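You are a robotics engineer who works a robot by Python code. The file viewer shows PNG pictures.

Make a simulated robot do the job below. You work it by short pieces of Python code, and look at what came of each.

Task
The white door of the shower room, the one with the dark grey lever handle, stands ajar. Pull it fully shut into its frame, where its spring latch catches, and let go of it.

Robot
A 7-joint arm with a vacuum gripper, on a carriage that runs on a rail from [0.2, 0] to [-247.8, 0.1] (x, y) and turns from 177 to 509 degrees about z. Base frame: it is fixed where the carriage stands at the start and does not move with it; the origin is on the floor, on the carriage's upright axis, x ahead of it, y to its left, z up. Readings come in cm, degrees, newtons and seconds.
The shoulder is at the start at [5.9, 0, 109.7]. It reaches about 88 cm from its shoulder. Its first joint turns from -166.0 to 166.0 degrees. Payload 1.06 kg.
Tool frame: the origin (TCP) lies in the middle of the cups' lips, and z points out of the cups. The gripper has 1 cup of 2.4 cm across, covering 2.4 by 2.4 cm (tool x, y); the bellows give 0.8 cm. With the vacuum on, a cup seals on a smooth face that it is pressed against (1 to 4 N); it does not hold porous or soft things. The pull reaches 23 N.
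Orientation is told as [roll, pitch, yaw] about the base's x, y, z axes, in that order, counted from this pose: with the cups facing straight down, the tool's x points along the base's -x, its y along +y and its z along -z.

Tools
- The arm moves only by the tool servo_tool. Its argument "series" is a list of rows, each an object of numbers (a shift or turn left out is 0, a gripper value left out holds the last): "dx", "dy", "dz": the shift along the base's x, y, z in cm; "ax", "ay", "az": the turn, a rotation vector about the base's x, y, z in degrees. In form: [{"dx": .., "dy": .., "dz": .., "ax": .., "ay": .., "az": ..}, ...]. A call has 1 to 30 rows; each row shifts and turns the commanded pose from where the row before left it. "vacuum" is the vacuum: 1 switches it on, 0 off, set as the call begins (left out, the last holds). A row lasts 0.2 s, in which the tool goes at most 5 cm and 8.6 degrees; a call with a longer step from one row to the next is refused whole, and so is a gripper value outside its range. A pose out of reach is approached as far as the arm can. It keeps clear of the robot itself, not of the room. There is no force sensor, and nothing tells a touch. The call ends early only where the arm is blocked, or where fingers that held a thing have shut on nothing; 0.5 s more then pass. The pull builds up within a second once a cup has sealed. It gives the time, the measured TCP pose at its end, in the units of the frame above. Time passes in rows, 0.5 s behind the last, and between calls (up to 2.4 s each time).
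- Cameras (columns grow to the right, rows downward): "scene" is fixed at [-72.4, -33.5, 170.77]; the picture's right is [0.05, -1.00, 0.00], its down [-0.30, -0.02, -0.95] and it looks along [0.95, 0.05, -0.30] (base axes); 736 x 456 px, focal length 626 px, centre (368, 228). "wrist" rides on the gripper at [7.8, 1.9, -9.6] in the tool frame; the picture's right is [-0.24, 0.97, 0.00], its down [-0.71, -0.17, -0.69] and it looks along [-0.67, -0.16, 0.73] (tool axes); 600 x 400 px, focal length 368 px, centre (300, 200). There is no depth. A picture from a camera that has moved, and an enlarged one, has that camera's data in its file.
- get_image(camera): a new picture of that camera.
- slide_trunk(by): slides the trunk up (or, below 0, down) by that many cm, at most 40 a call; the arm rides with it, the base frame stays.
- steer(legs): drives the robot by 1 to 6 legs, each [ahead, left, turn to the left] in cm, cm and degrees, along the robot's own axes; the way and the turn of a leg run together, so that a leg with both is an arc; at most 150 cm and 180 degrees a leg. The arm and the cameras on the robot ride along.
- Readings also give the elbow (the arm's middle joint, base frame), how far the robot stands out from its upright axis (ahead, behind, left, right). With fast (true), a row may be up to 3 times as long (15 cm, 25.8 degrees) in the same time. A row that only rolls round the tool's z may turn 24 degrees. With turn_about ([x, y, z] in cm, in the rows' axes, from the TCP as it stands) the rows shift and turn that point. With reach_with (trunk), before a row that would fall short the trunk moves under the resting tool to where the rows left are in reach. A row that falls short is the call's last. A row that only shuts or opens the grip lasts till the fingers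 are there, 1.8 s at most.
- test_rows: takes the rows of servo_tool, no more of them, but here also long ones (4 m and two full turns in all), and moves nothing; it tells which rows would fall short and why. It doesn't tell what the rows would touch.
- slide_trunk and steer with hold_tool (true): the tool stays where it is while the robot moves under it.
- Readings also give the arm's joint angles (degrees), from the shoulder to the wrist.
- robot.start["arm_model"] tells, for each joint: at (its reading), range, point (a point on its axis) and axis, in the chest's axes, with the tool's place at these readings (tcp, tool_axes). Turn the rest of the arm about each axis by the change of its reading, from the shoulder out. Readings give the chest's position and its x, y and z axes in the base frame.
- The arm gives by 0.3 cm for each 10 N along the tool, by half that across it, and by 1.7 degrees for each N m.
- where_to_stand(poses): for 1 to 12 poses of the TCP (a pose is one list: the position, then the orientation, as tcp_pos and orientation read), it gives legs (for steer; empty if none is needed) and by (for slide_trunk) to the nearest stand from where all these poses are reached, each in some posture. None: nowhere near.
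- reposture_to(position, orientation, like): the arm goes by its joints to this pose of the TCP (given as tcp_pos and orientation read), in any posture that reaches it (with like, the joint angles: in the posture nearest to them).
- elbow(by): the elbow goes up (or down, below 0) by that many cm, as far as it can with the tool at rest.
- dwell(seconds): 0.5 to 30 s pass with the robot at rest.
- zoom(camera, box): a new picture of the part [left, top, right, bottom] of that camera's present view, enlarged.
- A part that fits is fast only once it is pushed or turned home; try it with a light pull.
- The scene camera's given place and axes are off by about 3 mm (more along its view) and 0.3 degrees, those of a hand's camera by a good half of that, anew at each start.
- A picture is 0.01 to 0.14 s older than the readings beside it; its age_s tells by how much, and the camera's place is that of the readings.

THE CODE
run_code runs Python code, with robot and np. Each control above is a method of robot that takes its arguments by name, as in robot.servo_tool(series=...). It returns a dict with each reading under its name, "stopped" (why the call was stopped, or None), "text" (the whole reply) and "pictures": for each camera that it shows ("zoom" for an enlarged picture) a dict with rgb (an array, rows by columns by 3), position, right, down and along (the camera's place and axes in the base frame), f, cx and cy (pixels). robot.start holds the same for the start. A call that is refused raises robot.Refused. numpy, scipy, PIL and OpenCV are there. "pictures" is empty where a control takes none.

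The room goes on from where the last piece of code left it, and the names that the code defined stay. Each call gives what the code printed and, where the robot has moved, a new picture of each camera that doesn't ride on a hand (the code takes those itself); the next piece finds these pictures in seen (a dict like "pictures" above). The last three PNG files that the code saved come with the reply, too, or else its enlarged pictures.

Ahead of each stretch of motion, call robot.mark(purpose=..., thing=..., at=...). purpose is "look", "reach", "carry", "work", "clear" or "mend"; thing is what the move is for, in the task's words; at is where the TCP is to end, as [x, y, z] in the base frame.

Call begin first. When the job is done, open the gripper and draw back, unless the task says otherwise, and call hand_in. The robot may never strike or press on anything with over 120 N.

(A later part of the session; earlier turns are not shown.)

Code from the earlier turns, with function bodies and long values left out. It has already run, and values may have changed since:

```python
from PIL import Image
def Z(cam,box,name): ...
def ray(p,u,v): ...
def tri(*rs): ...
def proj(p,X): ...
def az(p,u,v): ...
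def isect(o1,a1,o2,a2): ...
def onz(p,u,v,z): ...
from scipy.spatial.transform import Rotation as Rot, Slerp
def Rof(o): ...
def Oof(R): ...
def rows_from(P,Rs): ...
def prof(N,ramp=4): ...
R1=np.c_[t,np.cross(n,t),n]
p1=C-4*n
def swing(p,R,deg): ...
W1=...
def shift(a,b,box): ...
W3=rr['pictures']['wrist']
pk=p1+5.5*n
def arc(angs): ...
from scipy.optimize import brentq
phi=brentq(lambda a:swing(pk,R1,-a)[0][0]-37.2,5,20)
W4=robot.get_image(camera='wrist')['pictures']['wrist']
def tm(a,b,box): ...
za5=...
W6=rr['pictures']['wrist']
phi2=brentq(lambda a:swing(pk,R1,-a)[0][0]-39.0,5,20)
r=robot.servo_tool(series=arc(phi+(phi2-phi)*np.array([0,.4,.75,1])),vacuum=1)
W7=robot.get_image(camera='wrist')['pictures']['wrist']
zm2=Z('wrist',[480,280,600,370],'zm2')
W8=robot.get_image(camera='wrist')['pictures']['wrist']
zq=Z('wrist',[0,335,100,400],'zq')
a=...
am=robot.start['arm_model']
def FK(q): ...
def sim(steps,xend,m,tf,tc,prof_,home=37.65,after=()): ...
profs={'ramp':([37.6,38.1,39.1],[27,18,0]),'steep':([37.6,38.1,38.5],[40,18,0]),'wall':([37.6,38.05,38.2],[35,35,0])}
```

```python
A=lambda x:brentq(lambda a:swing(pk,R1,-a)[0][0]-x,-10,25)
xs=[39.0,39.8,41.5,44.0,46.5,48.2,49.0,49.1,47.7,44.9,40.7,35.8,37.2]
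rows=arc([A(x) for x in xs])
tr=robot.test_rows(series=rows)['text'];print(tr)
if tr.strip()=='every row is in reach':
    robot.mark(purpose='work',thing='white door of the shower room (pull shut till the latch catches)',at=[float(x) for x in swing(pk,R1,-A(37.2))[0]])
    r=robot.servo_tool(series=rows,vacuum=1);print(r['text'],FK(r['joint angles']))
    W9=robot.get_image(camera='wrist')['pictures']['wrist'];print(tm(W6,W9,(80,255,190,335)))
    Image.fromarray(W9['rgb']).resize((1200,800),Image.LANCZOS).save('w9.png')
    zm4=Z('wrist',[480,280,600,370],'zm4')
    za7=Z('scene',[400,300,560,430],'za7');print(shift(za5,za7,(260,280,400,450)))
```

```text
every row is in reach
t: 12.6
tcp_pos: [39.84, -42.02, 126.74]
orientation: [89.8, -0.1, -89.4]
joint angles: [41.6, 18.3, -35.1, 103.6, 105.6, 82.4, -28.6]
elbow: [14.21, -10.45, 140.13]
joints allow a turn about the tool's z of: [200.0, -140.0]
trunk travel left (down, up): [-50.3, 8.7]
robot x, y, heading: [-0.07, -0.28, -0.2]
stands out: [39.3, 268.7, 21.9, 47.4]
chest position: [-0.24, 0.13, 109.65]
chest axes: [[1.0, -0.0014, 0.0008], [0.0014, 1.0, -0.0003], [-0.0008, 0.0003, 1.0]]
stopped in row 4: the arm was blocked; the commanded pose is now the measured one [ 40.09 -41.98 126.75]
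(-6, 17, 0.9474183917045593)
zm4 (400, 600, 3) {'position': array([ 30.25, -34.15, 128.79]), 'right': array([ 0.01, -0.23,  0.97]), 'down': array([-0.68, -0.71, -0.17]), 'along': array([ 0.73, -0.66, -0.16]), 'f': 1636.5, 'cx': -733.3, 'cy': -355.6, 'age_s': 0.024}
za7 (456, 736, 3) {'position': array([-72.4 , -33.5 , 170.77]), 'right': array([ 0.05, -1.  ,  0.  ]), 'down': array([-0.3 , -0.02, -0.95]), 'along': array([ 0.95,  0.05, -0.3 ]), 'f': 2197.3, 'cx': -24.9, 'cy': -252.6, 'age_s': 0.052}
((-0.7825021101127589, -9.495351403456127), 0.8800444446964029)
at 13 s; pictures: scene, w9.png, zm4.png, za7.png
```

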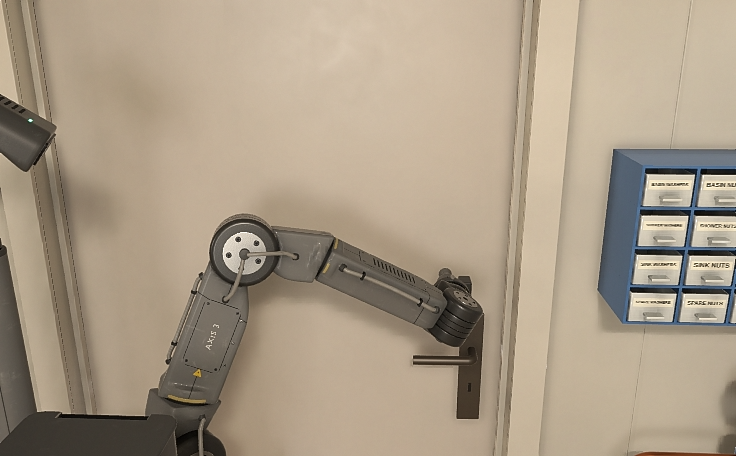

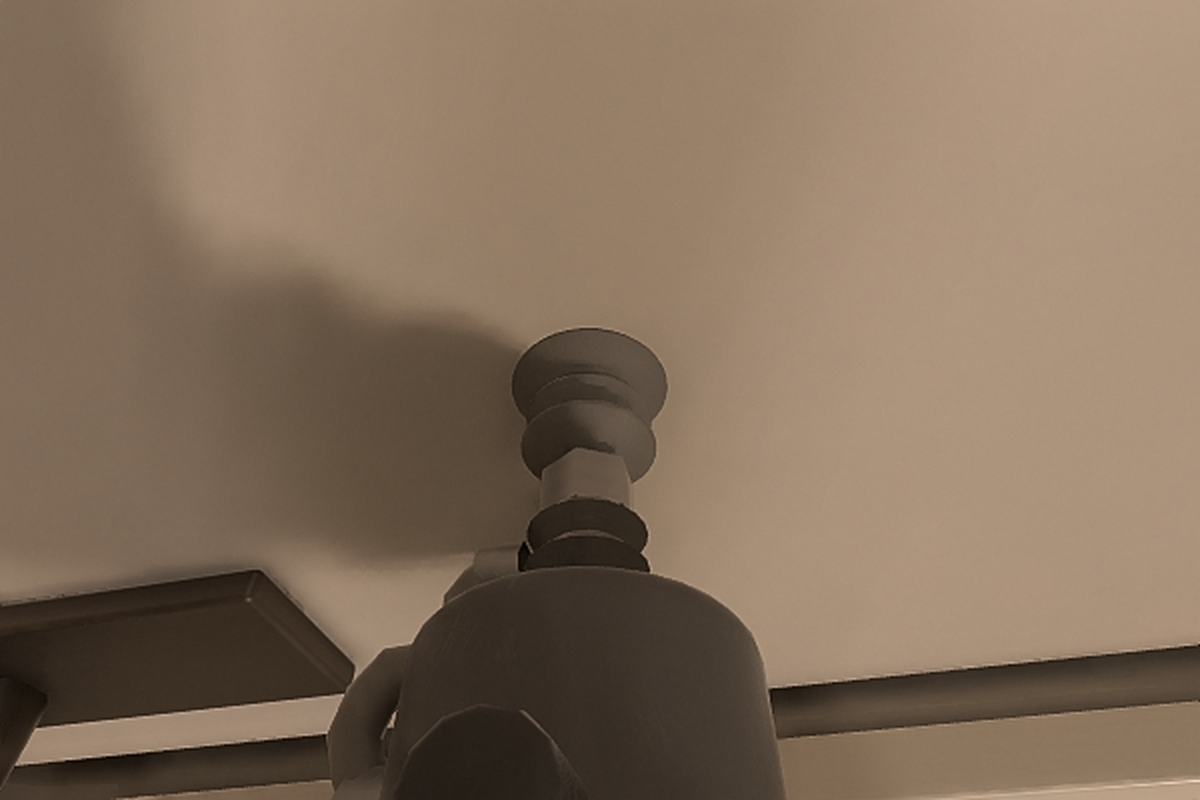

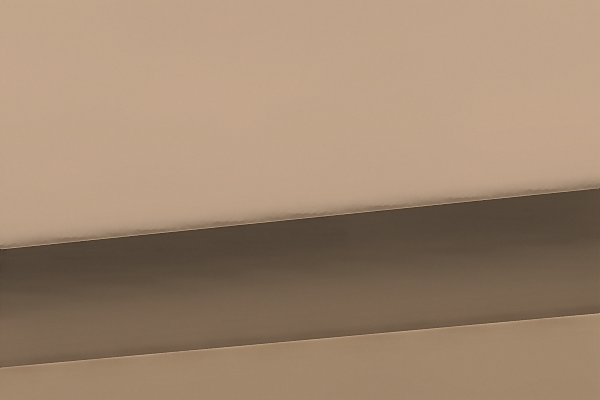

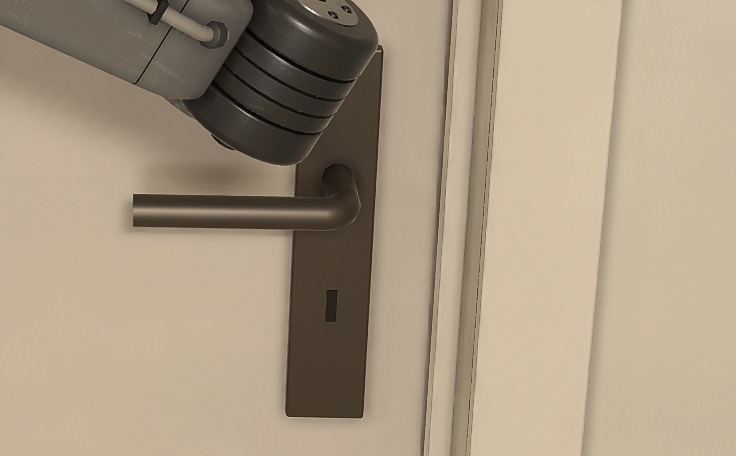

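```python
robot.mark(purpose='work',thing='white door of the shower room (pull it home against its stop)',at=[37.9,-42.0,126.8])
rows=[dict(dx=-2.5*f,az=-1.6*f) for f in (.3,.3,.22,.12,.06)]
r=robot.servo_tool(series=rows,vacuum=1);print(r['text'],FK(r['joint angles']))
W10=robot.get_image(camera='wrist')['pictures']['wrist'];print(tm(W6,W10,(80,255,190,335)))
Image.fromarray(W10['rgb']).resize((1200,800),Image.LANCZOS).save('w10.png')
zm5=Z('wrist',[480,280,600,370],'zm5')
za8=Z('scene',[400,300,560,430],'za8');print(shift(za5,za8,(260,280,400,450)))
```

```text
t: 13.9
tcp_pos: [38.39, -41.88, 126.71]
orientation: [89.7, -0.1, -90.2]
joint angles: [42.5, 16.9, -35.8, 105.6, 104.7, 83.3, -29.2]
elbow: [13.81, -9.9, 140.34]
joints allow a turn about the tool's z of: [200.0, -140.0]
trunk travel left (down, up): [-50.3, 8.7]
robot x, y, heading: [-0.07, -0.27, -0.2]
stands out: [38.4, 268.7, 21.8, 47.0]
chest position: [-0.06, -0.08, 109.62]
chest axes: [[1.0, -0.0012, -0.0014], [0.0012, 1.0, 0.0001], [0.0014, -0.0001, 1.0]] [ 38.36 -41.85 126.69]
(0, 6, 0.9653180837631226)
zm5 (400, 600, 3) {'position': array([ 28.89, -33.88, 128.67]), 'right': array([ 0.  , -0.23,  0.97]), 'down': array([-0.69, -0.71, -0.17]), 'along': array([ 0.73, -0.67, -0.16]), 'f': 1636.5, 'cx': -733.3, 'cy': -355.6, 'age_s': 0.03}
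za8 (456, 736, 3) {'position': array([-72.4 , -33.5 , 170.77]), 'right': array([ 0.05, -1.  ,  0.  ]), 'down': array([-0.3 , -0.02, -0.95]), 'along': array([ 0.95,  0.05, -0.3 ]), 'f': 2197.3, 'cx': -24.9, 'cy': -252.6, 'age_s': 0.092}
((-0.003653333399256553, 0.04816473445626457), 0.9565713443137981)
at 14 s; pictures: scene, w10.png, zm5.png, za8.png
```

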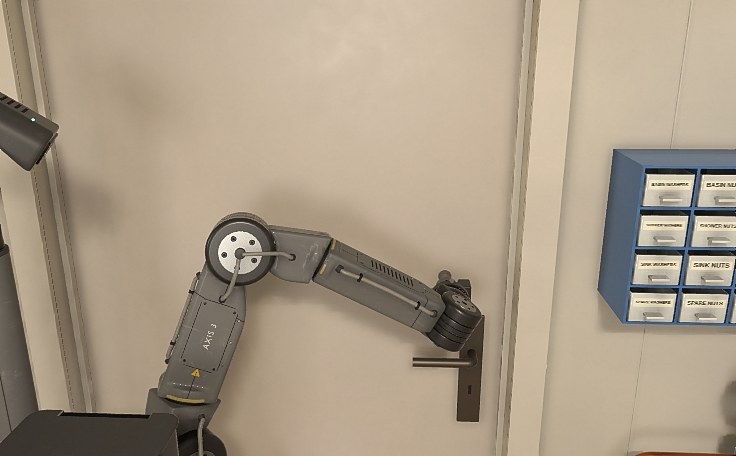

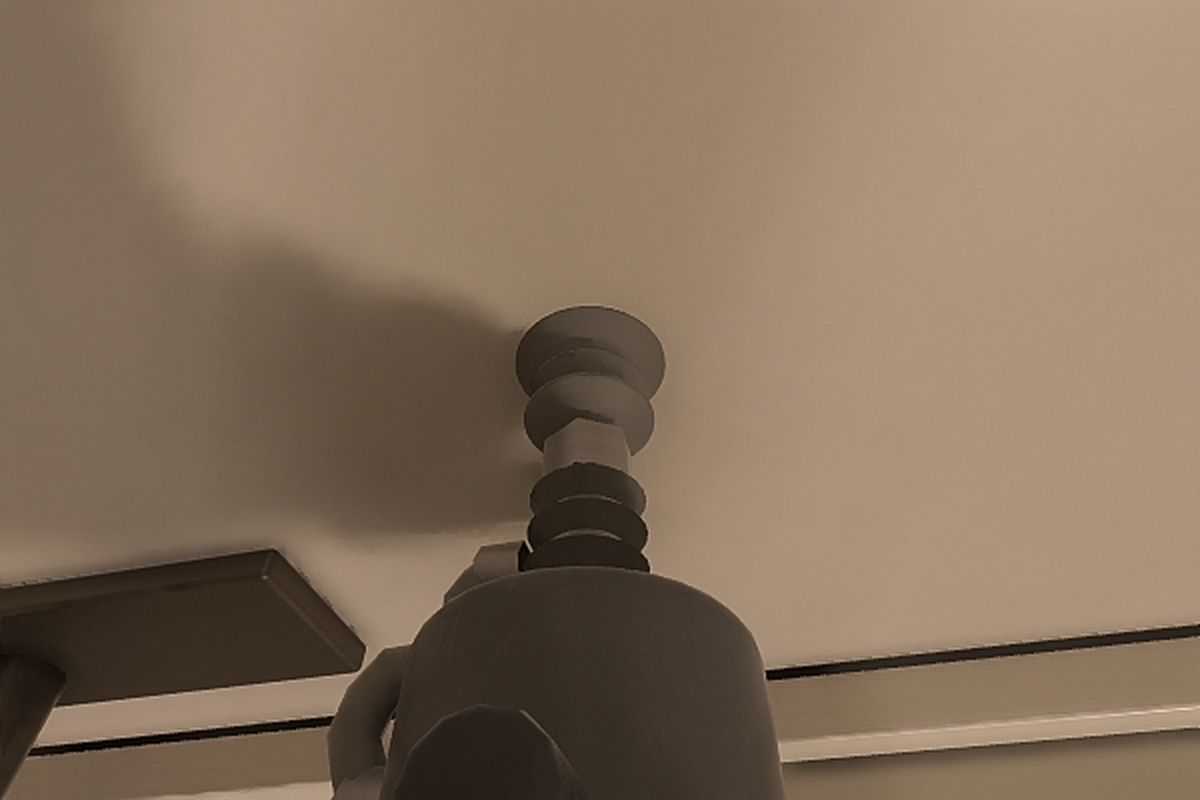

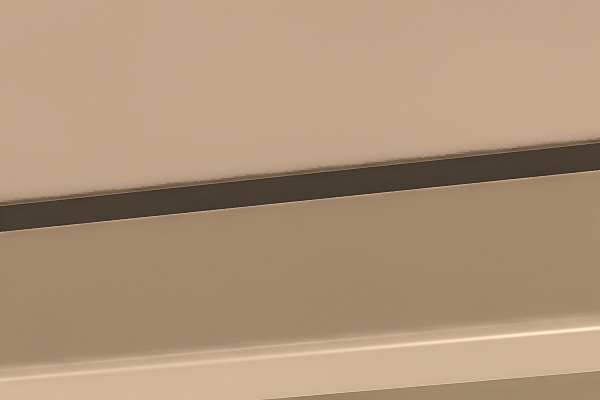

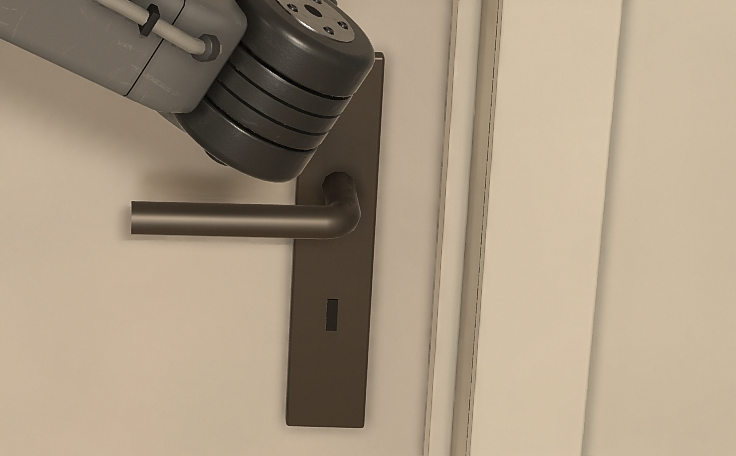

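```python
rows=[dict(dx=-s) for s in (0,0,0.1,0.8,2,3,3.2,2.7,1.6,0.6)]
tr=robot.test_rows(series=rows)['text'];print(tr)
if tr.strip()=='every row is in reach':
    robot.mark(purpose='clear',thing='white door of the shower room',at=[23.7,-41.9,126.7])
    r=robot.servo_tool(series=rows,vacuum=0);print(r['text'])
    W11=robot.get_image(camera='wrist')['pictures']['wrist']
    Image.fromarray(W11['rgb']).resize((1200,800),Image.LANCZOS).save('w11.png')
    za9=Z('scene',[400,300,560,430],'za9');print(shift(za5,za9,(260,370,400,450)),shift(za5,za9,(90,190,190,260)))
```

```text
every row is in reach
t: 16.8
tcp_pos: [23.7, -41.94, 126.65]
orientation: [89.6, -0.1, -90.6]
joint angles: [54.7, 14.5, -42.8, 109.8, 95.1, 100.0, -30.7]
elbow: [10.17, -10.32, 140.71]
joints allow a turn about the tool's z of: [200.0, -140.0]
trunk travel left (down, up): [-50.3, 8.7]
robot x, y, heading: [-0.08, -0.27, -0.2]
stands out: [24.0, 268.7, 21.9, 47.0]
chest position: [-0.11, -0.02, 109.57]
chest axes: [[1.0, -0.0015, 0.0], [0.0015, 1.0, -0.0001], [0.0, 0.0001, 1.0]]
za9 (456, 736, 3) {'position': array([-72.4 , -33.5 , 170.77]), 'right': array([ 0.05, -1.  ,  0.  ]), 'down': array([-0.3 , -0.02, -0.95]), 'along': array([ 0.95,  0.05, -0.3 ]), 'f': 2197.3, 'cx': -24.9, 'cy': -252.6, 'age_s': 0.072}
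((0.019128028734428426, 0.005953812959809568), 0.9934998802012868) ((-26.314618533953052, 30.657731969623025), 0.20147976636886597)
at 17 s; pictures: scene, w11.png, za9.png
```

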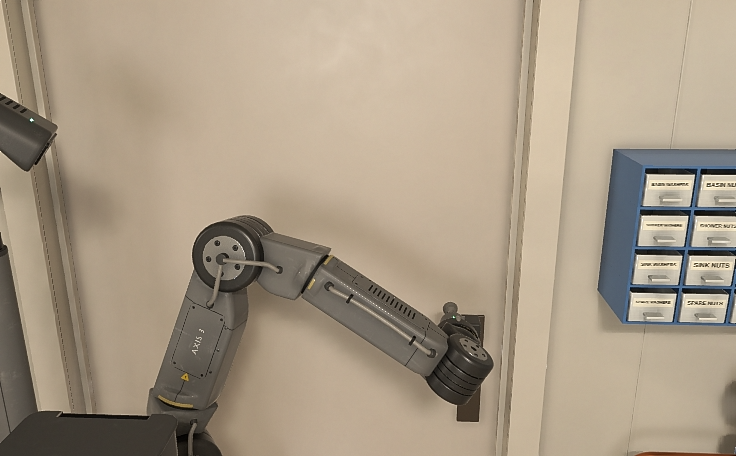

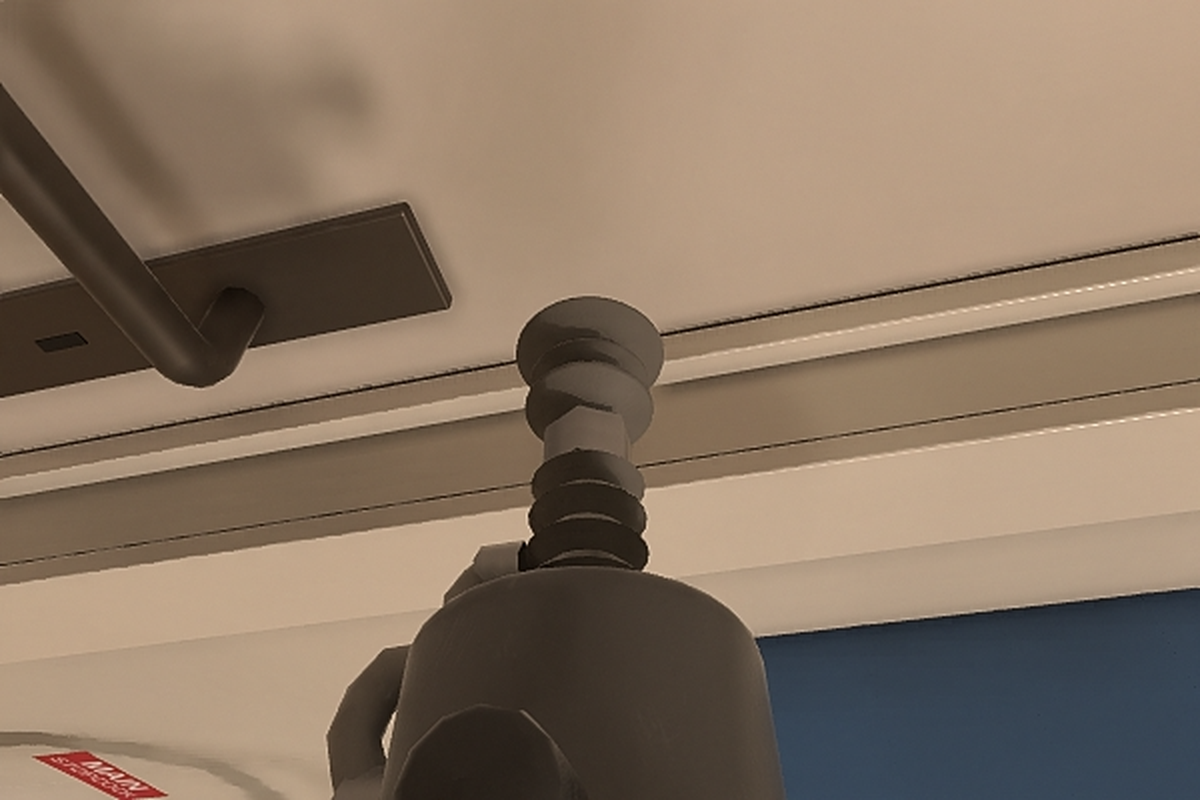

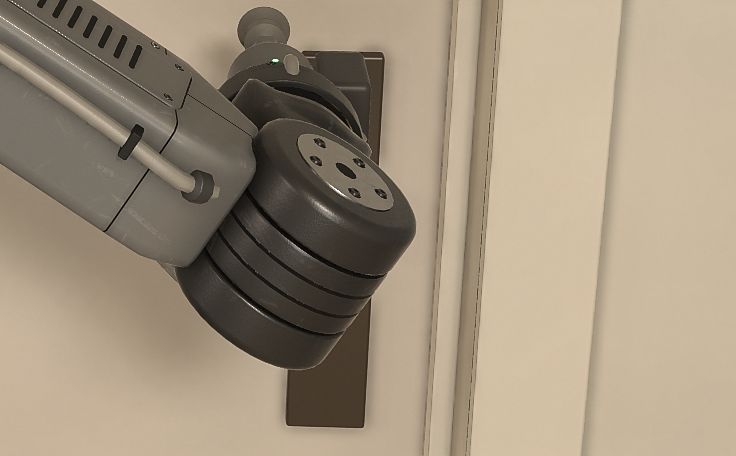

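Request:
hand_in()

```text
Handed in.
```

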